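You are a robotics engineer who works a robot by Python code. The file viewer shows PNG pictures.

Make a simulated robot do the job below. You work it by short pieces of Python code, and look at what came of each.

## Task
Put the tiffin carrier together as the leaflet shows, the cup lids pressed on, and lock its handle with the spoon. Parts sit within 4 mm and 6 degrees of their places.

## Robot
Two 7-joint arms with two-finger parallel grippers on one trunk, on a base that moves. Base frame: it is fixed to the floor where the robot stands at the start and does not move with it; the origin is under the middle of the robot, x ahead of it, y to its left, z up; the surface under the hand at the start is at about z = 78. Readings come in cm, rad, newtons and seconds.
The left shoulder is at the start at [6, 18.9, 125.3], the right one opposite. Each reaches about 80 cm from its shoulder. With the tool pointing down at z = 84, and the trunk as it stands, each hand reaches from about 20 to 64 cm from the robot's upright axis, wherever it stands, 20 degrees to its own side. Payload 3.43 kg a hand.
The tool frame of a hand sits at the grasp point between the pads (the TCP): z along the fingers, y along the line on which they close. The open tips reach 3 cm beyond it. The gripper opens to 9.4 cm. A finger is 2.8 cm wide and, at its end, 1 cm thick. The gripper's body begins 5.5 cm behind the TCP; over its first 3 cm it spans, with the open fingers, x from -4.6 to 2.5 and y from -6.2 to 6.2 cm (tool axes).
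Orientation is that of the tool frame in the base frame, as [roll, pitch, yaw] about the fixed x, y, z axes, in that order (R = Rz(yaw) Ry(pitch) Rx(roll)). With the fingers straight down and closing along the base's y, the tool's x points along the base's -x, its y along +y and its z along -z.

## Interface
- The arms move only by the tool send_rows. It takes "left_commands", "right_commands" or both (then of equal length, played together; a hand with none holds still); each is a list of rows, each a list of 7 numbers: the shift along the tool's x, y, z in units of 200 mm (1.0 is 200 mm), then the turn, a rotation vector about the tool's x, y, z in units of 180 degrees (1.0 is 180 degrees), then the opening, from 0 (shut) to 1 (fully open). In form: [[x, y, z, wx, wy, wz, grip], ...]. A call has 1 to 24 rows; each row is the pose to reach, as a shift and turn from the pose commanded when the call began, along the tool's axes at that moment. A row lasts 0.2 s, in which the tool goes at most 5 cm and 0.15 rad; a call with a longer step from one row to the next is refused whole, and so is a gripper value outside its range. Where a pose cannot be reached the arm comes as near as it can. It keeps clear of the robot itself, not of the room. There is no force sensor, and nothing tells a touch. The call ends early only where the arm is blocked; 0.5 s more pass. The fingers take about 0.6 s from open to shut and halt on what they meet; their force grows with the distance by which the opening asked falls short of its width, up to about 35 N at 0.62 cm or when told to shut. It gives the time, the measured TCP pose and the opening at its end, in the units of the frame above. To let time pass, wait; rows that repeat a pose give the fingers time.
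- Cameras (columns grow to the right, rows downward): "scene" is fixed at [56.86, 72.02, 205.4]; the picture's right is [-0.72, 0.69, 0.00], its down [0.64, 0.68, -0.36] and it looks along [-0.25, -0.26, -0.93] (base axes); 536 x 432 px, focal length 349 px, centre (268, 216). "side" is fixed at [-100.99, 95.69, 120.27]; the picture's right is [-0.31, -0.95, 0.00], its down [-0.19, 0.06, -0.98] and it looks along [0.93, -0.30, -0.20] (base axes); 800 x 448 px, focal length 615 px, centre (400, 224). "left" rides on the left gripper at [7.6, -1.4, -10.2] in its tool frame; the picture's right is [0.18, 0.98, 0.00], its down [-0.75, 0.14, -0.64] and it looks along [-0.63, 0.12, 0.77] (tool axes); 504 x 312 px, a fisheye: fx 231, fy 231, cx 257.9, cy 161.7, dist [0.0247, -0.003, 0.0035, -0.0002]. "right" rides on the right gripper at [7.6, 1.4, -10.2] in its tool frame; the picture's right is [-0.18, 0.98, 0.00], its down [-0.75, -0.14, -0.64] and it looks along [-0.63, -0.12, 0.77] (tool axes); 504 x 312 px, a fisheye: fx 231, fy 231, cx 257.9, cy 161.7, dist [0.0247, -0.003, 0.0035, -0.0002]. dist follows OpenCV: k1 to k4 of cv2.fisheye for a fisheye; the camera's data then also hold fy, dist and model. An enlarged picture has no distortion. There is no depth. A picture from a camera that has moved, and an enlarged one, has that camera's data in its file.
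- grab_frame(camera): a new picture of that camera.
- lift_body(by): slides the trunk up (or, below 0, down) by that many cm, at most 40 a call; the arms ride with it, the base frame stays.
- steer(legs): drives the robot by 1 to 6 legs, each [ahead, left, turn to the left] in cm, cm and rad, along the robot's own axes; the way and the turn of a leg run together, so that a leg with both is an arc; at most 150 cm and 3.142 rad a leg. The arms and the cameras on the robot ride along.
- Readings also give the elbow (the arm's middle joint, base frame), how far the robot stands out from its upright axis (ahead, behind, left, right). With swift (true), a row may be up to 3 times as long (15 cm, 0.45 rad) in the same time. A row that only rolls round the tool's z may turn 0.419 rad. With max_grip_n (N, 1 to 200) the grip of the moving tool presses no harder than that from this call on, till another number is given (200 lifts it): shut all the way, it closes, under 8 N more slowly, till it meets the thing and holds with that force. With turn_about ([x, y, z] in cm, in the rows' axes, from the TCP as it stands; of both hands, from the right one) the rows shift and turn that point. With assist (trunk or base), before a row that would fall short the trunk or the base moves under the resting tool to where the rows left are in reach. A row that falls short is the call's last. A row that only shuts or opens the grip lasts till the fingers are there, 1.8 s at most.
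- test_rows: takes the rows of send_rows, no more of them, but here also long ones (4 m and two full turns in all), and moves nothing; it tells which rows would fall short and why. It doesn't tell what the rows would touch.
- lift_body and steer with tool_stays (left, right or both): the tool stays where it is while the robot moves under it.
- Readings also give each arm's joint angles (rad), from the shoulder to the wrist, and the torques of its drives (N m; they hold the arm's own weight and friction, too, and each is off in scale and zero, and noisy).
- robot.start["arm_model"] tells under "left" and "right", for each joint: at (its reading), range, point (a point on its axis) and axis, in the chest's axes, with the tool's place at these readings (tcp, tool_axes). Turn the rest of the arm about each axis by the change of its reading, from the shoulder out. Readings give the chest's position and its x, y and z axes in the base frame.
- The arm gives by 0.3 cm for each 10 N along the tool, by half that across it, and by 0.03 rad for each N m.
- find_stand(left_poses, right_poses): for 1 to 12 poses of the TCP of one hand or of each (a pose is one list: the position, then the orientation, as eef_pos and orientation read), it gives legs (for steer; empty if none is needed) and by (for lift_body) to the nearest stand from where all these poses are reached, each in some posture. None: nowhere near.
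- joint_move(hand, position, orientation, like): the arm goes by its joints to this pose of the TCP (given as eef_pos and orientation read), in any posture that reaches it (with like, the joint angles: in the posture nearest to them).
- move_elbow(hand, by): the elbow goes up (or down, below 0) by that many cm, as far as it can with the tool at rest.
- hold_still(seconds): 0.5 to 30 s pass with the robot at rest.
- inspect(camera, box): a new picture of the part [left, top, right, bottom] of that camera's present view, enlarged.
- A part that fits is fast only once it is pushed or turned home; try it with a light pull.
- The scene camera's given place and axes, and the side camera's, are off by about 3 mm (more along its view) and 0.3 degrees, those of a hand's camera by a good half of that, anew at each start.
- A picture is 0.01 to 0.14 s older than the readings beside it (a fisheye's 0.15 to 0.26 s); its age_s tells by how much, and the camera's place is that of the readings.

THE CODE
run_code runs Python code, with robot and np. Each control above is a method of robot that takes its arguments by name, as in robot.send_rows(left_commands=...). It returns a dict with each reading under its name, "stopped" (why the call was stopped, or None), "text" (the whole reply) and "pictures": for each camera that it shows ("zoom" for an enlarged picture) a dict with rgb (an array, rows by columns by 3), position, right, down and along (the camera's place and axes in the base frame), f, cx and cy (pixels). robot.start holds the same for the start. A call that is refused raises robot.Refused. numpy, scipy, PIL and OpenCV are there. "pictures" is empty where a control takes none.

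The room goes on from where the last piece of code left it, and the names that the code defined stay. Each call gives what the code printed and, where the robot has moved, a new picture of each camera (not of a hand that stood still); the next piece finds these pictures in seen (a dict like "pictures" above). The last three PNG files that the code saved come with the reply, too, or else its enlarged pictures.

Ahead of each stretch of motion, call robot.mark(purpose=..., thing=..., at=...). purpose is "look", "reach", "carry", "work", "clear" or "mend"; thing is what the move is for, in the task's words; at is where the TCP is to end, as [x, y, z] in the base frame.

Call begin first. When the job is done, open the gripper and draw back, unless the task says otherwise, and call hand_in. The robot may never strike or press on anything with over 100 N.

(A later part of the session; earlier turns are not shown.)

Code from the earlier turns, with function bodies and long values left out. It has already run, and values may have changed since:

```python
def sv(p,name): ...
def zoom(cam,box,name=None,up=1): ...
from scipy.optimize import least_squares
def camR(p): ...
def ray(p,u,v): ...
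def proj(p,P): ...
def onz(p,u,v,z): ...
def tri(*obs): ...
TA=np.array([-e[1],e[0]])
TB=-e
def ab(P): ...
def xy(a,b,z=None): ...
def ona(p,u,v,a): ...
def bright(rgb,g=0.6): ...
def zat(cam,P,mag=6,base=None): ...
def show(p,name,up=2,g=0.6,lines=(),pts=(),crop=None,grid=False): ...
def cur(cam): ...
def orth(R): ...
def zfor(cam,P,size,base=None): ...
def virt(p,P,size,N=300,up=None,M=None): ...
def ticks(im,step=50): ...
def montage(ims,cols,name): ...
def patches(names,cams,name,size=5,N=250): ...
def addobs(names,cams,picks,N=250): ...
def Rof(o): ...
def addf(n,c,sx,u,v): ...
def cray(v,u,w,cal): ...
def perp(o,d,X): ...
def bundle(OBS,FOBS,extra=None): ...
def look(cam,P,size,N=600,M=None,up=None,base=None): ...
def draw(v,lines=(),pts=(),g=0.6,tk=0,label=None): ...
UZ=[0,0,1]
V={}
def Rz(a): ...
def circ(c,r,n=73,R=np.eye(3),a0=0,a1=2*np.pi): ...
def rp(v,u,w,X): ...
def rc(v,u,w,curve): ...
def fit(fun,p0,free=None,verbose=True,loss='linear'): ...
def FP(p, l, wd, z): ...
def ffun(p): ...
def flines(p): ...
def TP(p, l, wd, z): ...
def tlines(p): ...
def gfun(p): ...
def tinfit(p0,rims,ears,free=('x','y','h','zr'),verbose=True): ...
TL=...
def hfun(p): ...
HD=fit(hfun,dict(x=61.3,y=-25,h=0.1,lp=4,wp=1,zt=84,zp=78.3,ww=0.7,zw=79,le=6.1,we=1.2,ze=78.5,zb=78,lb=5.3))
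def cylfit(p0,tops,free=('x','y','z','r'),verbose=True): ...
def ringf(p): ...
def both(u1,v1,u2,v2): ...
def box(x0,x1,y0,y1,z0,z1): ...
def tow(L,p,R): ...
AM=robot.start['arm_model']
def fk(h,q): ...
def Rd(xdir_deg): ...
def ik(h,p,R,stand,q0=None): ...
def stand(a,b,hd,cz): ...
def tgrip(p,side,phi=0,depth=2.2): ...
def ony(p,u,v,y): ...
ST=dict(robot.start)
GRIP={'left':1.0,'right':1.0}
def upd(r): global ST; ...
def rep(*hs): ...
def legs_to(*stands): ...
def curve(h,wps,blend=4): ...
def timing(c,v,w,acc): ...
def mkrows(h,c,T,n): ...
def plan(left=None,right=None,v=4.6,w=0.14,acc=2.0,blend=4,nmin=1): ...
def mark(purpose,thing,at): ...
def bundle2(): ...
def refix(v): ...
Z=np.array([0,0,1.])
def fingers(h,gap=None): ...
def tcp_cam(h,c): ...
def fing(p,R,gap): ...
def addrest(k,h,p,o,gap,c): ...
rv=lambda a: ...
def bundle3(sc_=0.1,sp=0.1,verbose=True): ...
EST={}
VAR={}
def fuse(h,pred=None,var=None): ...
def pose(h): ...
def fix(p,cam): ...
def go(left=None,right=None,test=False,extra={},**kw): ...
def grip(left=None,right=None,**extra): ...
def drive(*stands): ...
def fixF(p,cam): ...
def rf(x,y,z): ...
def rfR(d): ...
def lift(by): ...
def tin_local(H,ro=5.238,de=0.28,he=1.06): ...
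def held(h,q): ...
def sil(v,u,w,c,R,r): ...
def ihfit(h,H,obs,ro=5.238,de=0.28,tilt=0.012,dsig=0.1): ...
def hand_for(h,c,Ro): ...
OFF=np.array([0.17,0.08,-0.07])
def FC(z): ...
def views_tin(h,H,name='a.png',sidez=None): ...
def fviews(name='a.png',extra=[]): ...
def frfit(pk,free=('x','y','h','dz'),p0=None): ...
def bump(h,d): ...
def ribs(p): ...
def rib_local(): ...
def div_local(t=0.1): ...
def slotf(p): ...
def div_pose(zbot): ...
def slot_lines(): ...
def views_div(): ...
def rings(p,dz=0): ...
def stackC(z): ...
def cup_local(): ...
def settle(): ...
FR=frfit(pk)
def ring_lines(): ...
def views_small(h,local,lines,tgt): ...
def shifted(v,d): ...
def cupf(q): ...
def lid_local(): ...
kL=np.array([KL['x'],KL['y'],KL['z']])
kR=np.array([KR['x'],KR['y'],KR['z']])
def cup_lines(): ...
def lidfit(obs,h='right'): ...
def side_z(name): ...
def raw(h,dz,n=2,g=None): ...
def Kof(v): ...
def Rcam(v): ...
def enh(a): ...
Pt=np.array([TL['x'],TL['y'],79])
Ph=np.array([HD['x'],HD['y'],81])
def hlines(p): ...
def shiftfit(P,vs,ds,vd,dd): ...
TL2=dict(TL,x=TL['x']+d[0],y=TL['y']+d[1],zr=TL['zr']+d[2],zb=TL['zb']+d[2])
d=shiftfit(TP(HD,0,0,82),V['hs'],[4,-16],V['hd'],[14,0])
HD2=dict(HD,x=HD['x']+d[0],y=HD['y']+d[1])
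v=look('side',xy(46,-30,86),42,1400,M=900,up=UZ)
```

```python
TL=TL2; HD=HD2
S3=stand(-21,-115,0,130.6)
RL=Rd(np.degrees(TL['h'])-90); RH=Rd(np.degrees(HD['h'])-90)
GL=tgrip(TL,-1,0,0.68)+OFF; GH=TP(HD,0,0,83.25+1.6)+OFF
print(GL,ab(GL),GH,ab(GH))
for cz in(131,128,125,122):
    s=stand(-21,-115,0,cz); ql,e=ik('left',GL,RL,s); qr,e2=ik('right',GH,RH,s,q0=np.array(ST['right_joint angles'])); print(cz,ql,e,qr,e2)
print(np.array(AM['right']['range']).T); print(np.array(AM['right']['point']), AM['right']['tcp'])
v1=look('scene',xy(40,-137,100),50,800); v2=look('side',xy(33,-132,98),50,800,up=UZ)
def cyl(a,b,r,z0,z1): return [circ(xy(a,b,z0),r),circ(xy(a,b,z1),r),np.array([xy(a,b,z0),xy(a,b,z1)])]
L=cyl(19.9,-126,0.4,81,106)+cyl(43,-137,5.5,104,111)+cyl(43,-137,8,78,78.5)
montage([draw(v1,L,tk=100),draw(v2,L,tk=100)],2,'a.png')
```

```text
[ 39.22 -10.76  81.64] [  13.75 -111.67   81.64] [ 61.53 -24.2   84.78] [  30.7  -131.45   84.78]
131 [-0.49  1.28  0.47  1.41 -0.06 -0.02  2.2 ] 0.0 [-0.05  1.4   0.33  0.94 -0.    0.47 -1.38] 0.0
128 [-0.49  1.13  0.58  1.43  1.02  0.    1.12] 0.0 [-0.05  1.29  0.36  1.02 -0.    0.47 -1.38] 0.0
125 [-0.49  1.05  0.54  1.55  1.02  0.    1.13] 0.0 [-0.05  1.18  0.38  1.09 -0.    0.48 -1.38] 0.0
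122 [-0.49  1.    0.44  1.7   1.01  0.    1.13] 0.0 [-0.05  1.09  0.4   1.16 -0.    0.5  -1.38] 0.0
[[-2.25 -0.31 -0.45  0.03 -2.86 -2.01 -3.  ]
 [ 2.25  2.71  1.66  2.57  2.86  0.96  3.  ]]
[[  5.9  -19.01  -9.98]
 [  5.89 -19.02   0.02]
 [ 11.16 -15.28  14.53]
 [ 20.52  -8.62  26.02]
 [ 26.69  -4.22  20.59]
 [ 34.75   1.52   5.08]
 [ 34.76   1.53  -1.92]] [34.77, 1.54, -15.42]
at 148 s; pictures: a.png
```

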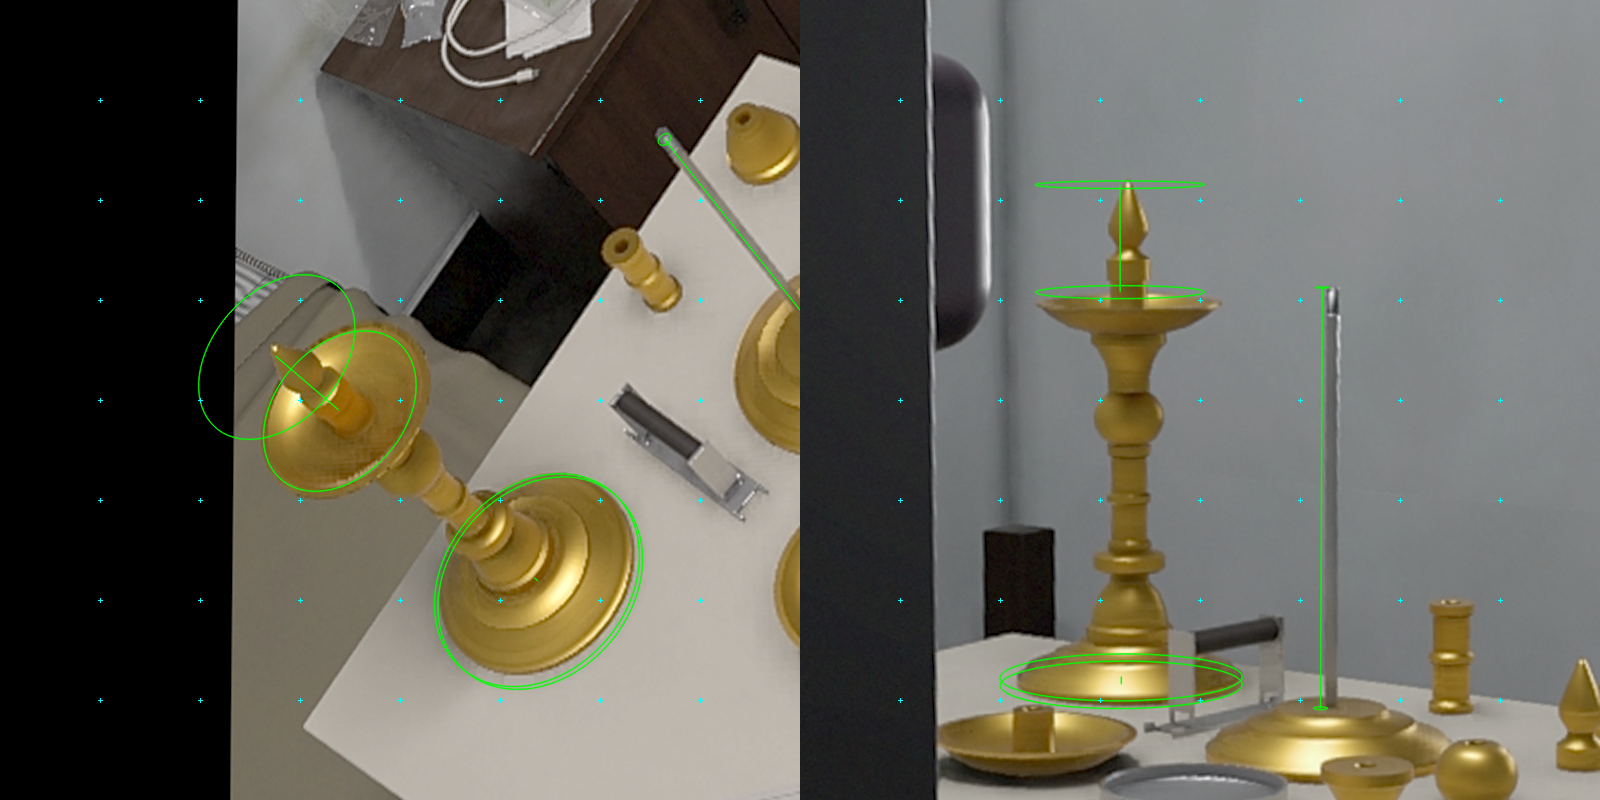

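```python
def tri2(va,pa,vb,pb):
    s=least_squares(lambda X:np.r_[rp(va,*pa,X),rp(vb,*pb,X)],xy(30,-130,100)); return s.x
LT=tri2(v1,(274,347),v2,(328,182)); RD=tri2(v1,(662,132),v2,(533,288)); print(ab(LT),ab(RD))
S3=stand(-21,-108,0,130.6)
def at_stand(P,R,S):
    """the pose, from where the robot now stands, that becomes (P,R) at stand S"""
    b=ST['robot x, y, heading']; Rr=Rz(b[2]-S[2]); return np.r_[b[:2],0]+Rr@(np.array(P)-np.r_[S[:2],0]),Rr@R
pl,Rl_=at_stand(np.r_[GL[:2],103.8],RL,S3); pr,Rr_=at_stand(np.r_[GH[:2],106.5],RH,S3); print(ab(pl),ab(pr))
p,R=pose('right')
wr=[(p+8.6*Z,R,4.6),(pr,Rr_,4.4)]; wl=[(pl,Rl_,2.4)]
rows=go(left=wl,right=wr,test=True,blend=2.5,acc=1.6)
print(np.round(np.array(rows['right_commands'])[:,:3]*20,2))
for cz in(131,128):
    s=stand(-21,-108,0,cz); ql,e=ik('left',GL,RL,s); qr,e2=ik('right',GH,RH,s,q0=np.array(ST['right_joint angles'])); print(cz,ql,e,qr,e2)
def body(h,p=None,R=None):
    if p is None: p,R=pose(h)
    sg=1 if h=='right' else -1
    return tow(box(-4.6,2.5,-4.9,4.9,-12,-5.5)+[circ([0,0,z],4.5) for z in(-14,-20.5,-25)]+box(7,9.6,sg*1.4-1.6,sg*1.4+1.6,-12.6,-9.3),p,R)
pl0=pose('left')[0]
va=look('side',pl0+12*Z,36,700,up=UZ); vb=look('scene',pose('right')[0]+12*Z,30,700)
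montage([draw(va,[l-OFF for l in body('left')],g=0.45),draw(vb,[l-OFF for l in body('right')])],2,'a.png')
```

```text
[  42.6  -137.37  111.13] [  19.49 -126.54  105.91]
[ 13.93 -16.02 103.8 ] [ 30.71 -35.94 106.5 ]
rows 11
every row is in reach
[[ 0.   -0.   -0.69]
 [ 0.01 -0.01 -2.78]
 [ 0.02 -0.01 -6.24]
 [ 2.91 -0.34 -8.51]
 [ 7.16 -0.83 -8.37]
 [11.42 -1.31 -8.23]
 [15.67 -1.79 -8.09]
 [19.92 -2.27 -7.95]
 [23.36 -2.66 -7.83]
 [25.43 -2.9  -7.77]
 [26.12 -2.98 -7.74]]
131 [-0.66  1.29  0.5   1.22  0.01  0.13  2.3 ] 0.0 [ 0.1   1.41  0.32  0.93 -0.    0.48 -1.53] 0.0
128 [-0.66  1.18  0.52  1.31  0.01  0.13  2.3 ] 0.0 [ 0.1   1.29  0.36  1.01 -0.    0.48 -1.53] 0.0
at 148 s; pictures: scene, side, a.png
```

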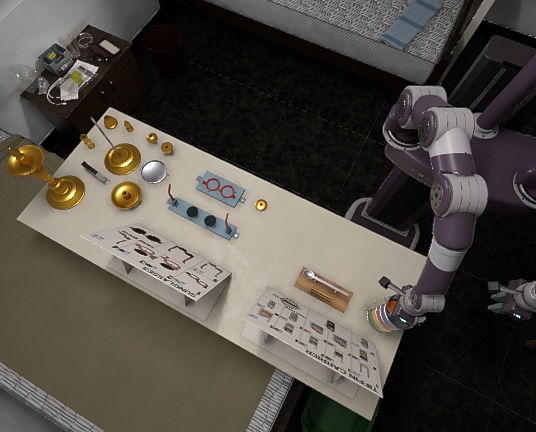

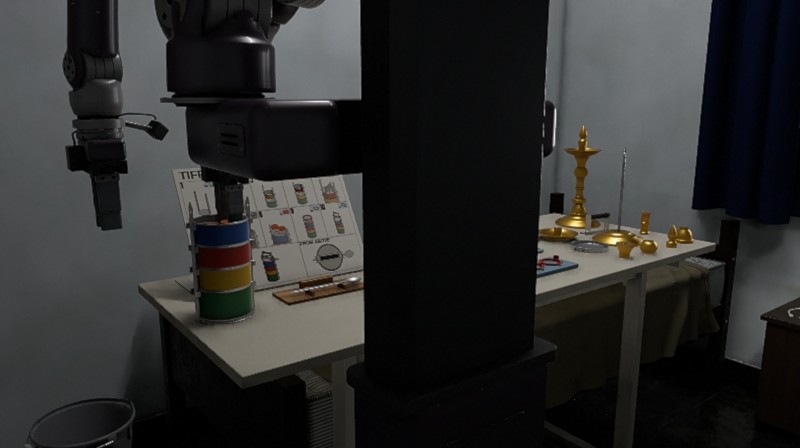

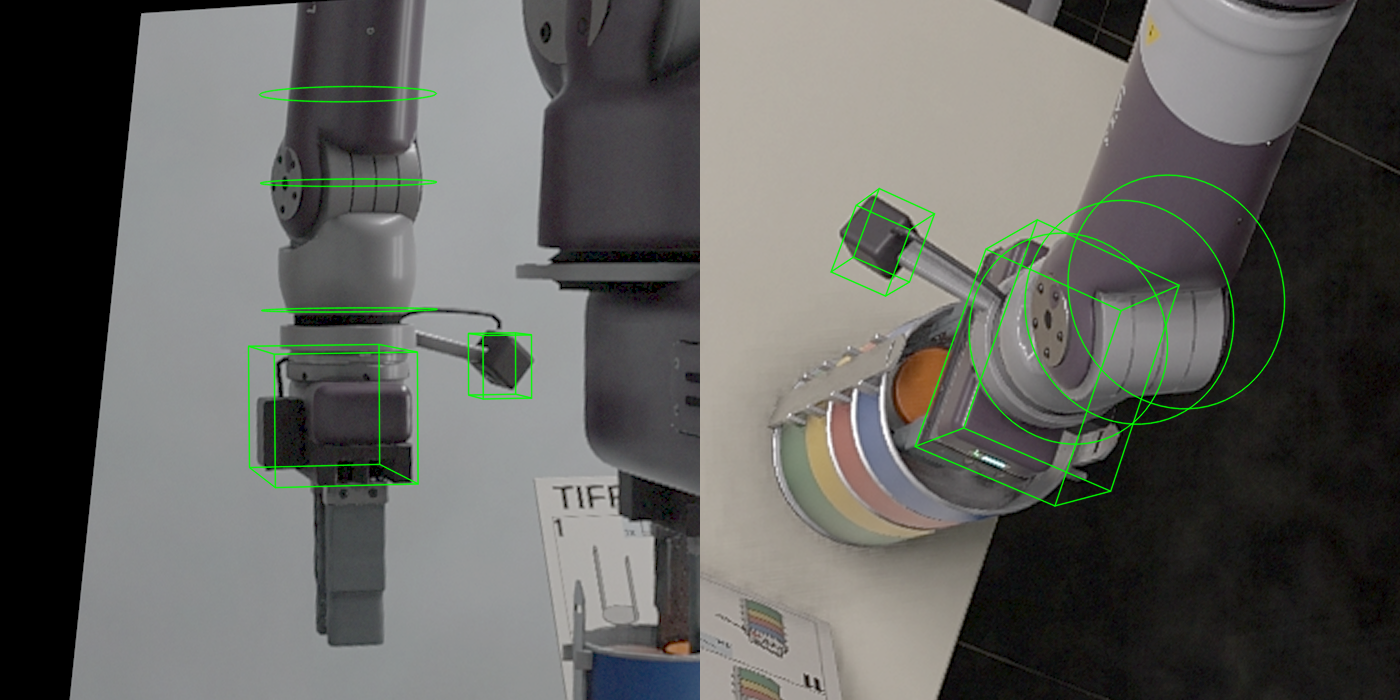

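```python
mark('reach','top lid and handle',np.r_[GH[:2],106.5])
r=go(left=wl,right=wr,blend=2.5,acc=1.6)
vq=look('scene',np.array([19.7,92,96.5]),14,800)
r=drive(S3); rep()
montage([draw(vq,cup_lines()+[circ(kL+0.7*Z,2.09),circ(kR+0.7*Z,2.09)]+flines(FR))],1,'a.png')
```

```text
left rows 11 est-aim [ 0.13 -0.11  0.01] read-aim [ 0.2  -0.21 -0.03] rot [ 0.07  0.21 -0.08]
right rows 11 est-aim [ 0.04 -0.11  0.08] read-aim [ 0.1  -0.18  0.12] rot [ 0.35  0.11 -0.24]
left pos [ 39.52 -10.54 103.82] ab [  14.11 -111.56  103.82] xdir-TH -85.72 tilt [-0.07 -0.04] gap 2.41 q [-0.67  0.51  0.6   1.67  0.    0.36  2.31] tq [ -0.15 -12.25  -8.23  -2.86  -0.08   0.02  -0.12]
right pos [ 61.69 -24.27 106.71] ab [  30.83 -131.57  106.71] xdir-TH -98.15 tilt [-0.07  0.25] gap 4.43 q [ 0.1   0.72  0.4   1.37  0.01  0.66 -1.54] tq [  0.64 -20.09  -7.65  -5.48   0.09   0.07  -0.04]
t 155.8 base ab [ -20.92 -107.84] hd -0.02 chest z 130.67
at 156 s; pictures: scene, right, left, side, a.png
```

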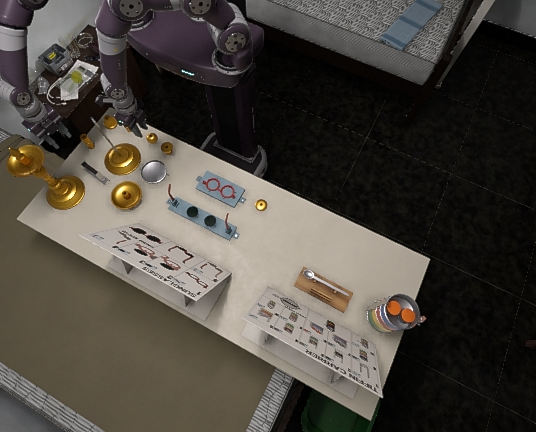

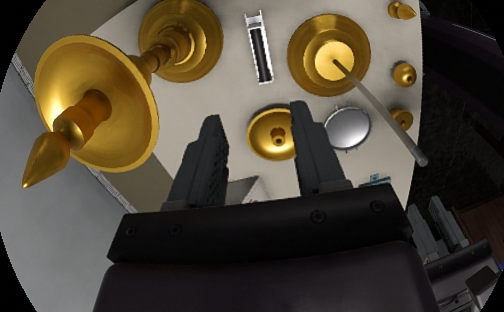

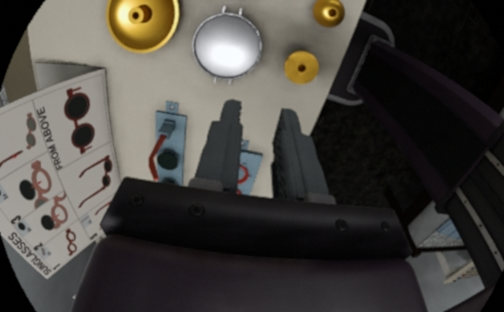

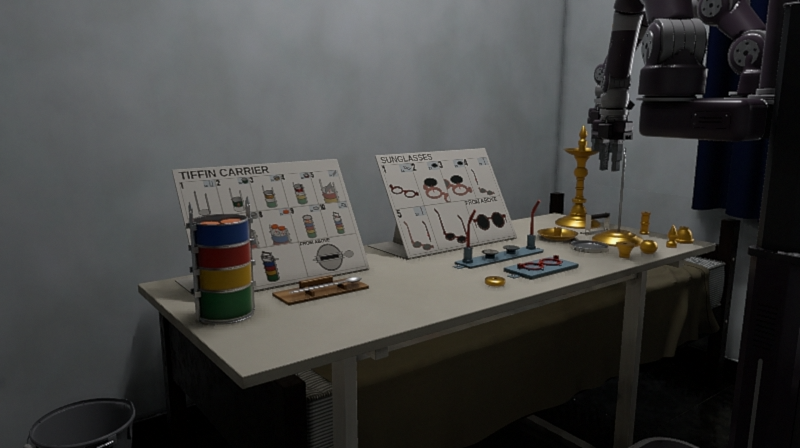

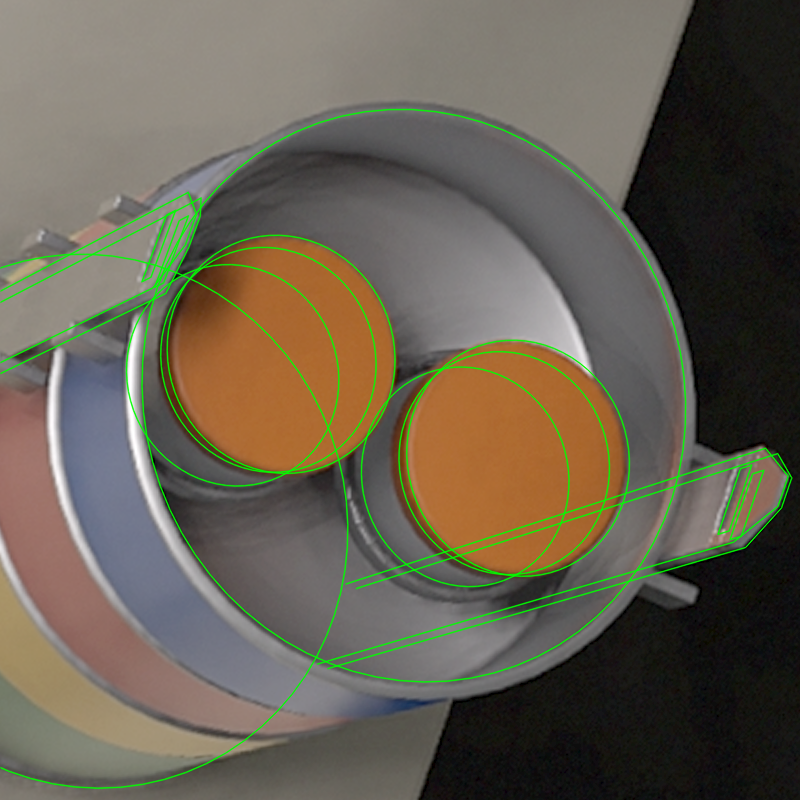

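```python
Pt=TP(TL,0,0,79); Ph=TP(HD,0,0,81)
va=look('left',Pt+OFF,16,700); vb=look('right',Ph+OFF,16,700)
vc=look('side',(pose('left')[0]+pose('right')[0])/2,26,700,up=UZ); vd=look('scene',pose('right')[0]+3*Z,30,700)
FL=[l-OFF for l in fingers('left')+fingers('right')]
montage([draw(va,[l+OFF for l in tlines(TL)],tk=100),draw(vb,[l+OFF for l in hlines(HD)],tk=100),draw(vc,FL,g=0.45),draw(vd,FL+[l-OFF for l in body('right')]+[circ(np.r_[LT[:2],103.3],6.1)],g=0.45)],2,'a.png')
```

```text
at 156 s; pictures: a.png
```

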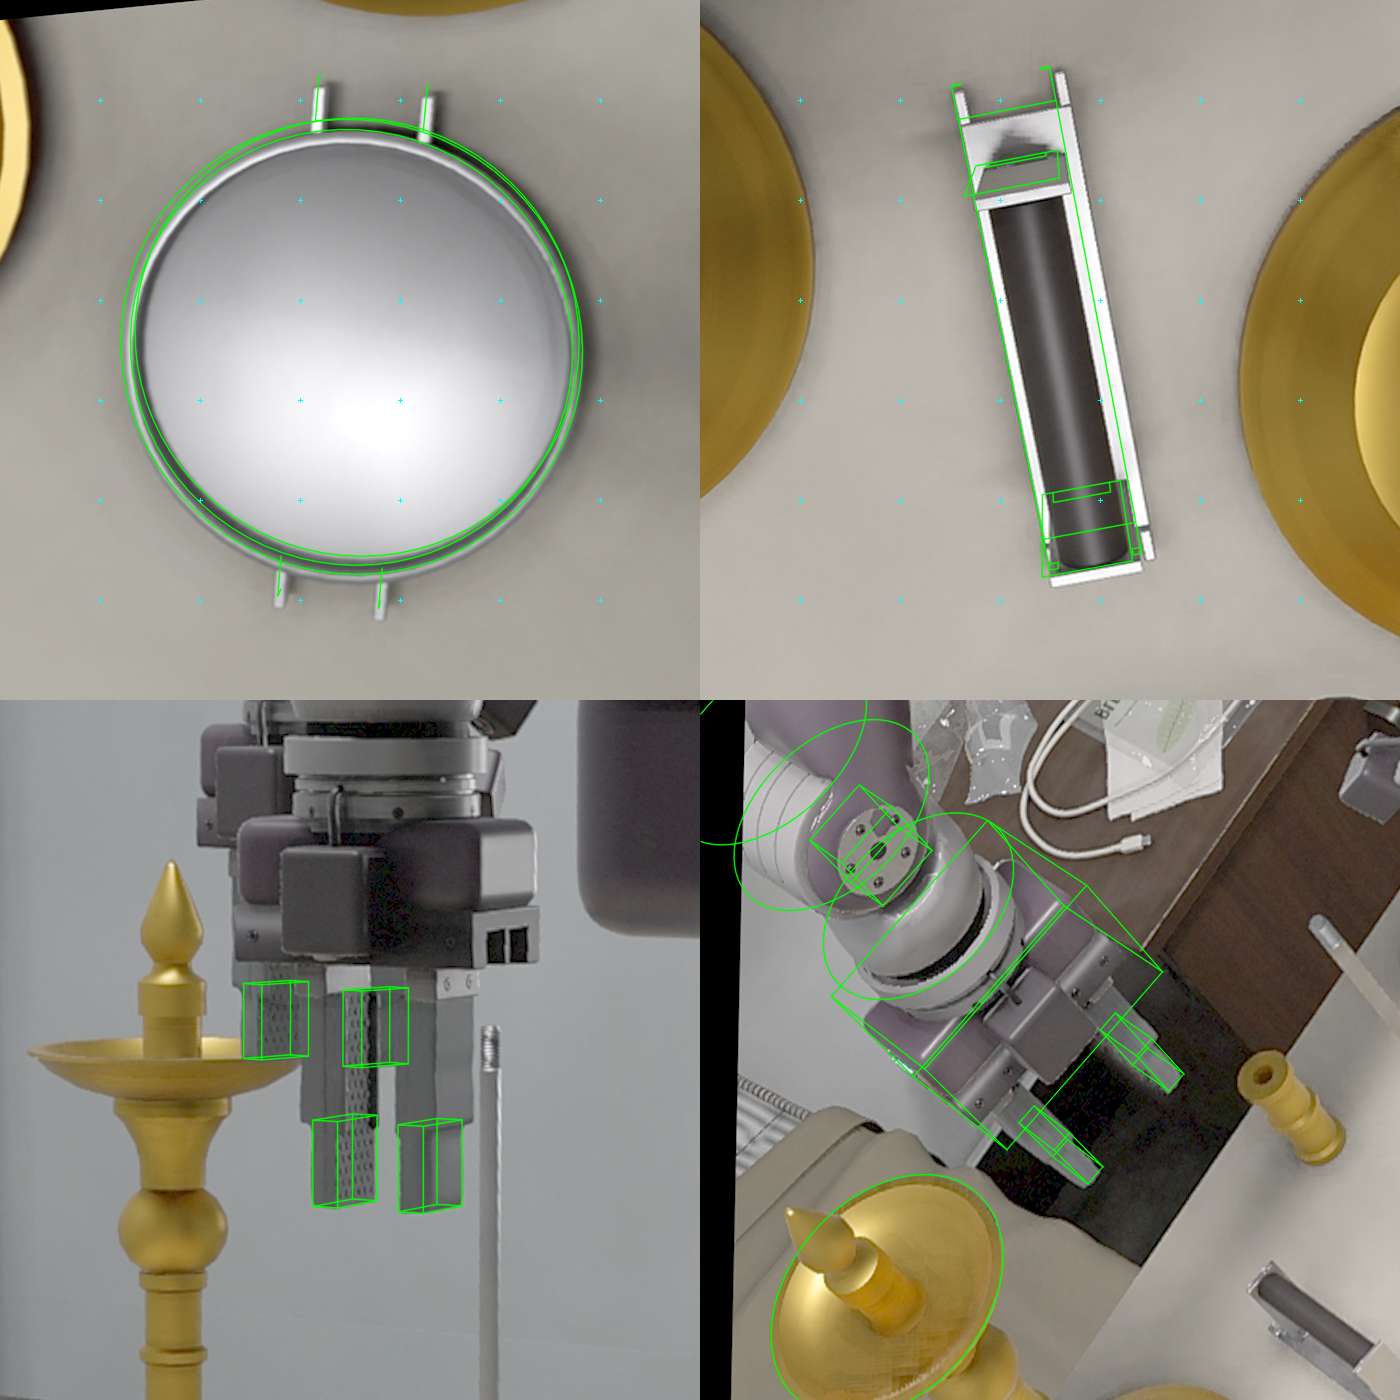

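```python
GL=tgrip(TL,-1,0,0.68)+OFF+0.15*np.r_[TB[:2],0]; GH=TP(HD,0,0,83.25+1.6)+OFF+0.15*np.r_[TB[:2],0]-0.1*np.r_[TA[:2],0]
off=np.r_[-0.6*TA[:2]+0.8*TB[:2],0]
wl=[(GL+1.6*Z,RL,2.0)]; wr=[(np.r_[GH[:2],99]+off,RH,4.2),(np.r_[GH[:2],91]+off,RH,4.0),(GH+1.2*Z,RH,3.6)]
rows=go(left=wl,right=wr,test=True,v=3.6,acc=1.0,blend=3)
```

```text
rows 10
every row is in reach
at 156 s; pictures: scene, side
```

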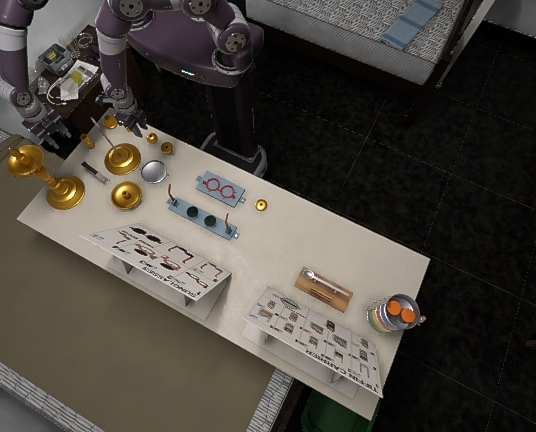

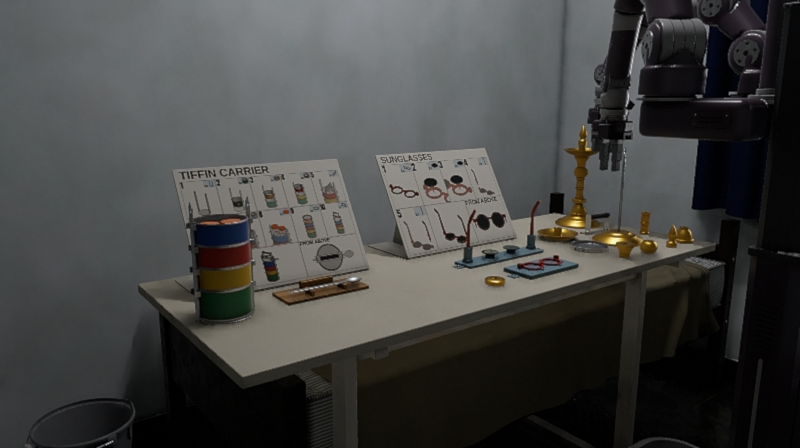

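```python
mark('reach','top lid and handle',GL+1.6*Z)
r=go(left=wl,right=wr,v=3.6,acc=1.0,blend=3); settle()
for h in EST: fuse(h,EST[h][0],VAR[h]+0.1**2)
rep()
V['a']=look('left',Pt+OFF,15,800); V['b']=look('right',Ph+OFF,15,800)
V['c']=look('side',(GL+Pt)/2+1.5*Z,13,800,up=UZ); V['d']=look('scene',Ph+2*Z,14,800)
FL=[l-OFF for l in fingers('left')+fingers('right')]
montage([draw(V['a'],[l+OFF for l in tlines(TL)]+fingers('left'),tk=100),draw(V['b'],[l+OFF for l in hlines(HD)]+fingers('right'),tk=100),draw(V['c'],FL+tlines(TL),g=0.45,tk=100),draw(V['d'],FL+hlines(HD),g=0.45,tk=100)],2,'a.png')
```

```text
left rows 10 est-aim [ 0.09 -0.05 -0.04] read-aim [ 0.18 -0.08 -0.05] rot [ 0.08  0.25 -0.28]
right rows 10 est-aim [0.05 0.14 0.03] read-aim [0.11 0.2  0.01] rot [ 0.24 -0.03  0.15]
left pos [ 39.29 -10.69  83.18] ab [  13.85 -111.63   83.18] xdir-TH -85.67 tilt [-0.25  0.09] gap 2.05 q [-0.67  1.15  0.65  1.22  0.    0.13  2.32] tq [  0.32 -14.62  -6.34  -1.57   0.    -0.03  -0.15]
right pos [ 61.46 -23.9   86.03] ab [  30.73 -131.15   86.03] xdir-TH -97.52 tilt [0.04 0.25] gap 3.64 q [ 0.09  1.29  0.41  1.    0.01  0.44 -1.54] tq [ -0.21 -22.65  -6.7   -4.03  -0.04   0.12  -0.02]
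t 159.5 base ab [ -20.92 -107.84] hd -0.02 chest z 130.63
at 159 s; pictures: scene, right, left, side, a.png
```

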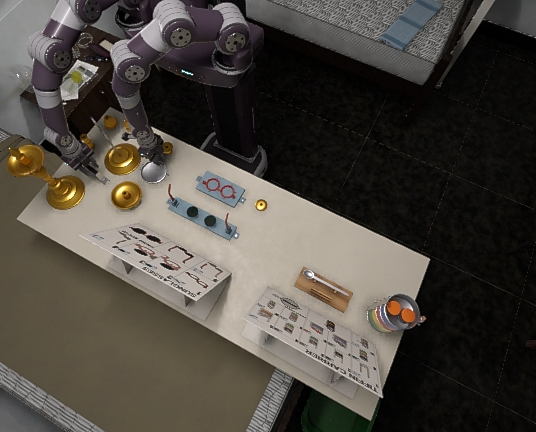

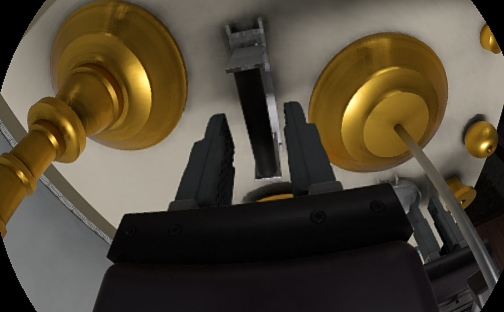

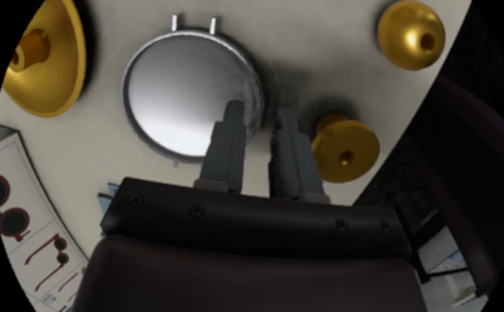

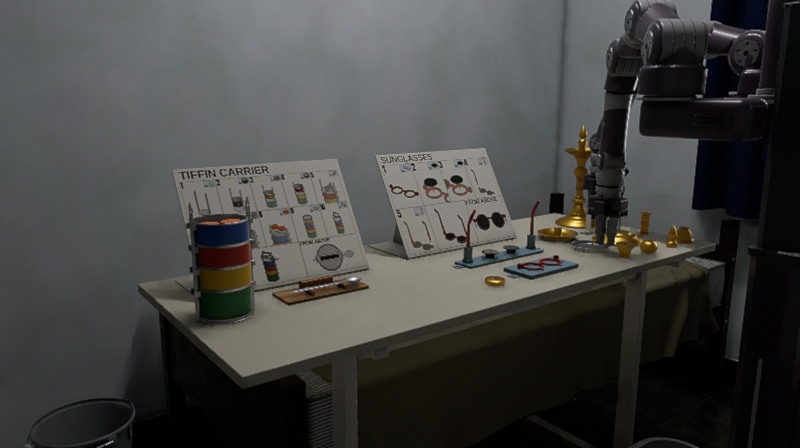

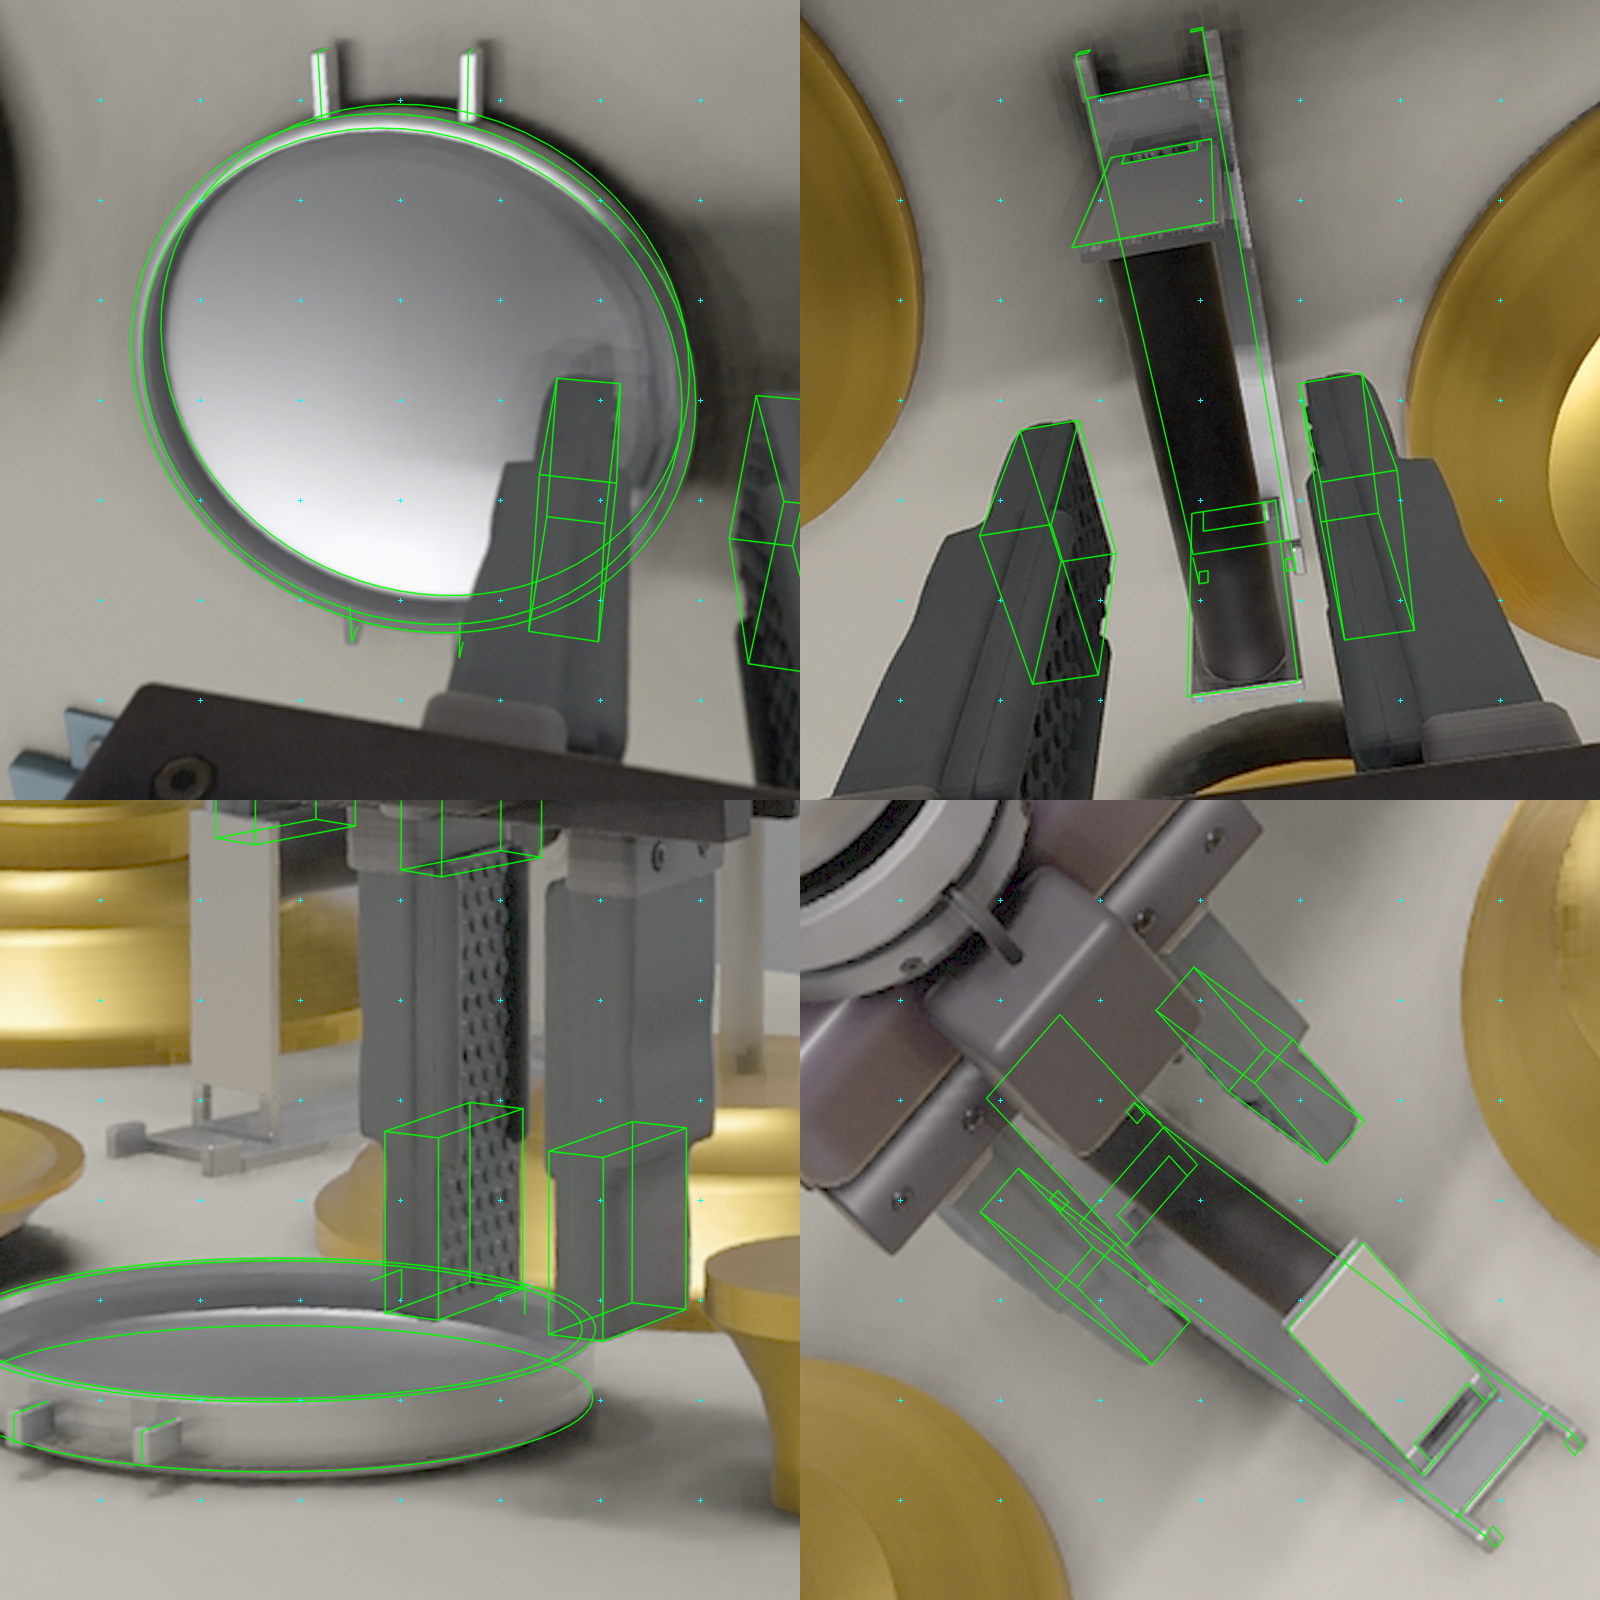

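```python
A3=np.r_[TA[:2],0]; B3=np.r_[TB[:2],0]
dl=pose('left')[0]-tcp_cam('left',cur('left'))[0]; dr=pose('right')[0]-tcp_cam('right',cur('right'))[0]; print(dl,dr)
GL=tgrip(TL,-1,0,0.68)+OFF+dl*[1,1,0.5]+0.03*A3; GH=TP(HD,0,0,83.25+1.6)+OFF+0.05*B3-0.1*A3+dr*[1,1,0]
mark('reach','top lid and handle',GL)
r=go(left=[(GL,RL,1.6)],right=[(GH,RH,2.6)],v=0.8,acc=0.8)
rep()
V['a']=look('left',Pt+OFF,15,800); V['b']=look('right',Ph+OFF,15,800)
V['c']=look('side',GL-2*Z,7,800,up=UZ); V['d']=look('scene',Ph+2*Z,10,800)
FL=[l-OFF for l in fingers('left')+fingers('right')]
montage([draw(V['a'],[l+OFF for l in tlines(TL)]+fingers('left'),tk=100),draw(V['b'],[l+OFF for l in hlines(HD)]+fingers('right'),tk=100),draw(V['c'],FL+tlines(TL),g=0.45,tk=100),draw(V['d'],FL+hlines(HD),g=0.45,tk=100)],2,'a.png')
```

```text
[ 0.03 -0.    0.02] [ 0.03 -0.03 -0.04]
left rows 3 est-aim [-0.11 -0.03  0.05] read-aim [-0.27 -0.13  0.14] rot [ 0.12 -0.29  0.24]
right rows 3 est-aim [-0.04  0.   -0.03] read-aim [-0.09  0.   -0.05] rot [-0.4   0.07  0.15]
left pos [ 39.17 -10.79  81.7 ] ab [  13.7  -111.68   81.7 ] xdir-TH -85.15 tilt [0.29 0.12] gap 1.66 q [-0.68  1.21  0.64  1.18 -0.04  0.11  2.37] tq [  0.04 -14.82  -6.13  -1.53  -0.01  -0.11  -0.14]
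right pos [ 61.41 -24.21  84.75] ab [  30.59 -131.43   84.75] xdir-TH -97.52 tilt [-0.07 -0.4 ] gap 2.64 q [ 0.1   1.33  0.4   0.96 -0.02  0.44 -1.52] tq [ -0.34 -23.22  -6.51  -4.14  -0.05   0.07   0.02]
t 160.6 base ab [ -20.92 -107.84] hd -0.02 chest z 130.63
at 161 s; pictures: scene, right, left, side, a.png
```

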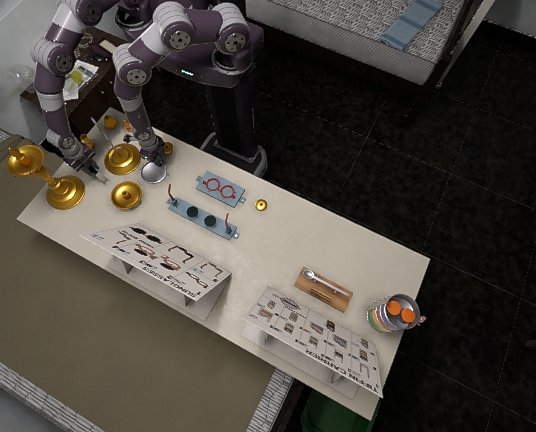

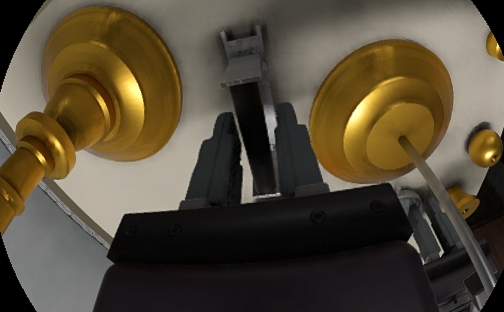

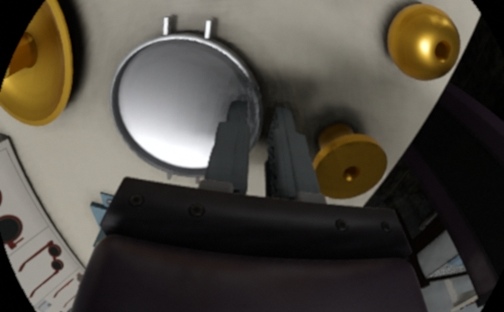

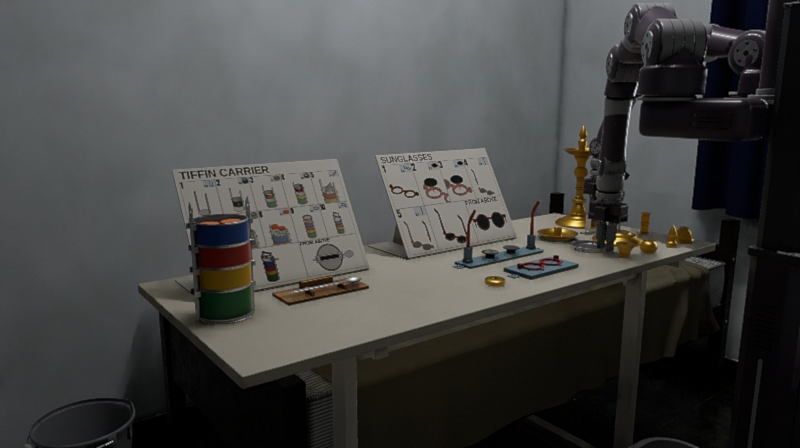

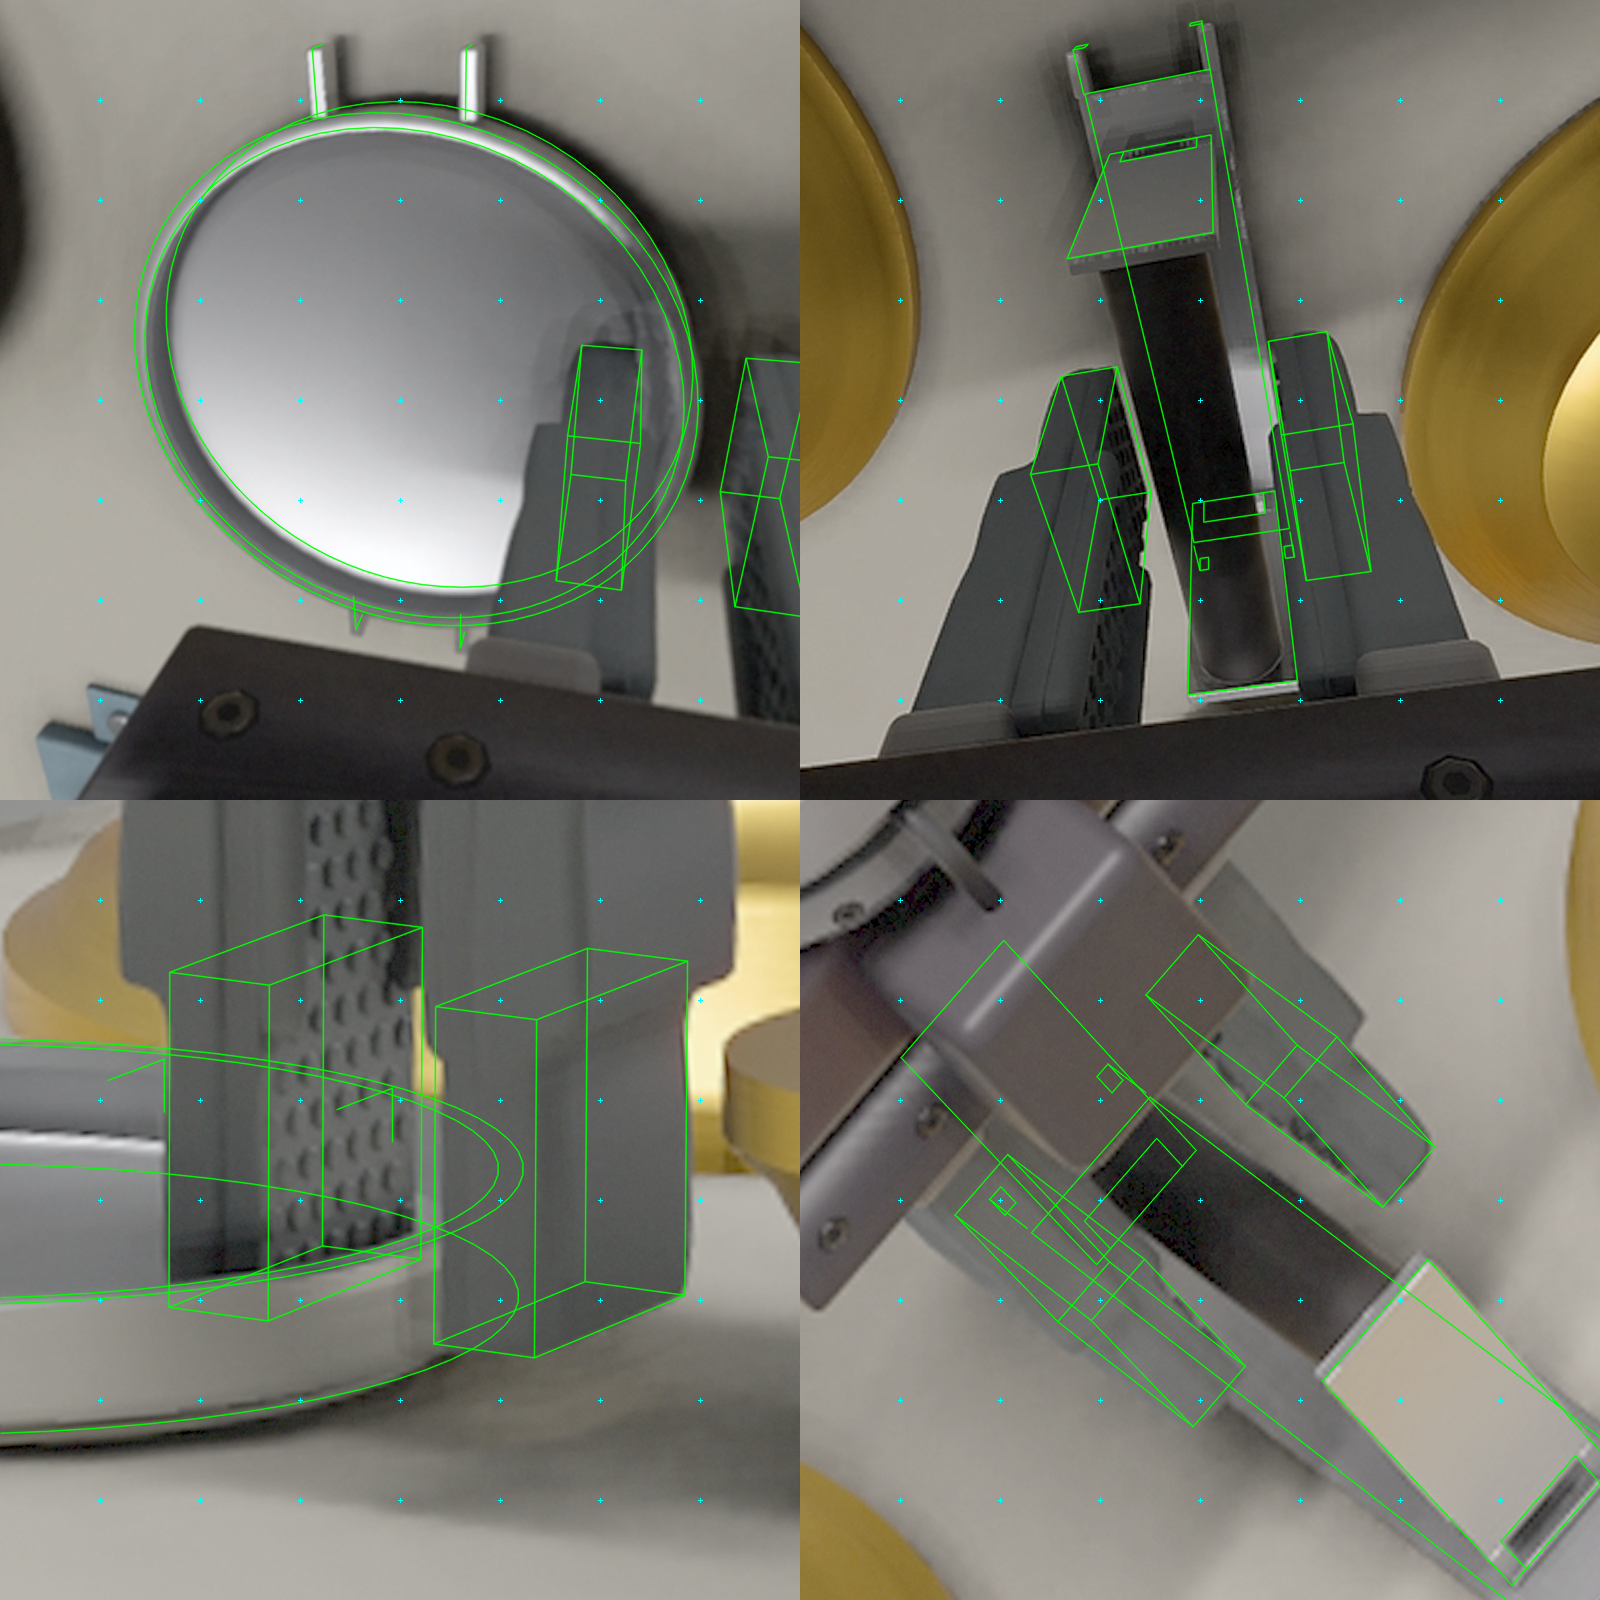

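```python
pc,Rc=tcp_cam('right',cur('right')); br=Rc.T@(TP(HD,0,0,83.25)+OFF-0.03*A3-pc); p,R=pose('right'); br2=R.T@(TP(HD,0,0,83.25)+OFF-p)
pc2,Rc2=tcp_cam('left',cur('left')); wl_=Rc2.T@(tgrip(TL,-1,0,3)+OFF-pc2)
print('bar in right tool',br,br2,'wall in left tool',wl_)
ey=(br[1]+br2[1])/2
rowsR=[[0,ey/20,0,0,0,0,2.0/9.4],[0,ey/20,0,0,0,0,0]]
rowsL=[[0,wl_[1]/20*0.7,0.07/20,0,0,0,1.3/9.4],[0,wl_[1]/20*0.7,0.07/20,0,0,0,0]]
print(rowsR,rowsL)
```

```text
bar in right tool [ 0.01 -0.14  1.51] [-0.   -0.12  1.57] wall in left tool [ 0.06 -0.08  2.41]
[[0, np.float64(-0.006544645540883053), 0, 0, 0, 0, 0.2127659574468085], [0, np.float64(-0.006544645540883053), 0, 0, 0, 0, 0]] [[0, np.float64(-0.0026791637360167046), 0.0035000000000000005, 0, 0, 0, 0.13829787234042554], [0, np.float64(-0.0026791637360167046), 0.0035000000000000005, 0, 0, 0, 0]]
at 161 s; pictures: none, as the robot has not moved
```

```python
mark('reach','top lid and handle: grasp',GL)
f_=lambda rows:[[float(x) for x in r] for r in rows]
for h,rows in(('left',rowsL),('right',rowsR)):
    p,R=pose(h); bump(h,R@np.array(rows[-1][:3])*20); GRIP[h]=0
r=upd(robot.send_rows(left_commands=f_(rowsL+rowsL[-1:]),right_commands=f_(rowsR+rowsR[-1:])))
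for h in EST: fuse(h,EST[h][0],0.06**2)
rep()
V['a']=look('left',Pt+OFF,15,800); V['b']=look('right',Ph+OFF,15,800)
V['c']=look('side',Pt,14,800,up=UZ); V['d']=look('scene',Ph+Z,12,800)
FL=[l-OFF for l in fingers('left')+fingers('right')]
montage([draw(V['a'],[l+OFF for l in tlines(TL)]+fingers('left'),tk=100),draw(V['b'],[l+OFF for l in hlines(HD)]+fingers('right'),tk=100),draw(V['c'],FL+tlines(TL)+hlines(HD),g=0.45,tk=100),draw(V['d'],FL+hlines(HD),g=0.45,tk=100)],2,'a.png')
```

```text
left pos [ 39.17 -10.8   81.64] ab [  13.7  -111.69   81.64] xdir-TH -85.15 tilt [0.22 0.09] gap 0.4 q [-0.68  1.21  0.63  1.18 -0.03  0.12  2.37] tq [  0.21 -14.49  -6.12  -1.54   0.03  -0.01  -0.17]
right pos [ 61.49 -24.23  84.72] ab [  30.65 -131.47   84.72] xdir-TH -97.96 tilt [-0.24 -0.44] gap 1.46 q [ 0.1   1.34  0.4   0.96 -0.02  0.45 -1.51] tq [ -0.2  -22.82  -6.82  -4.28   0.06   0.02  -0.07]
t 161.5 base ab [ -20.92 -107.84] hd -0.02 chest z 130.63
at 162 s; pictures: scene, right, left, side, a.png
```

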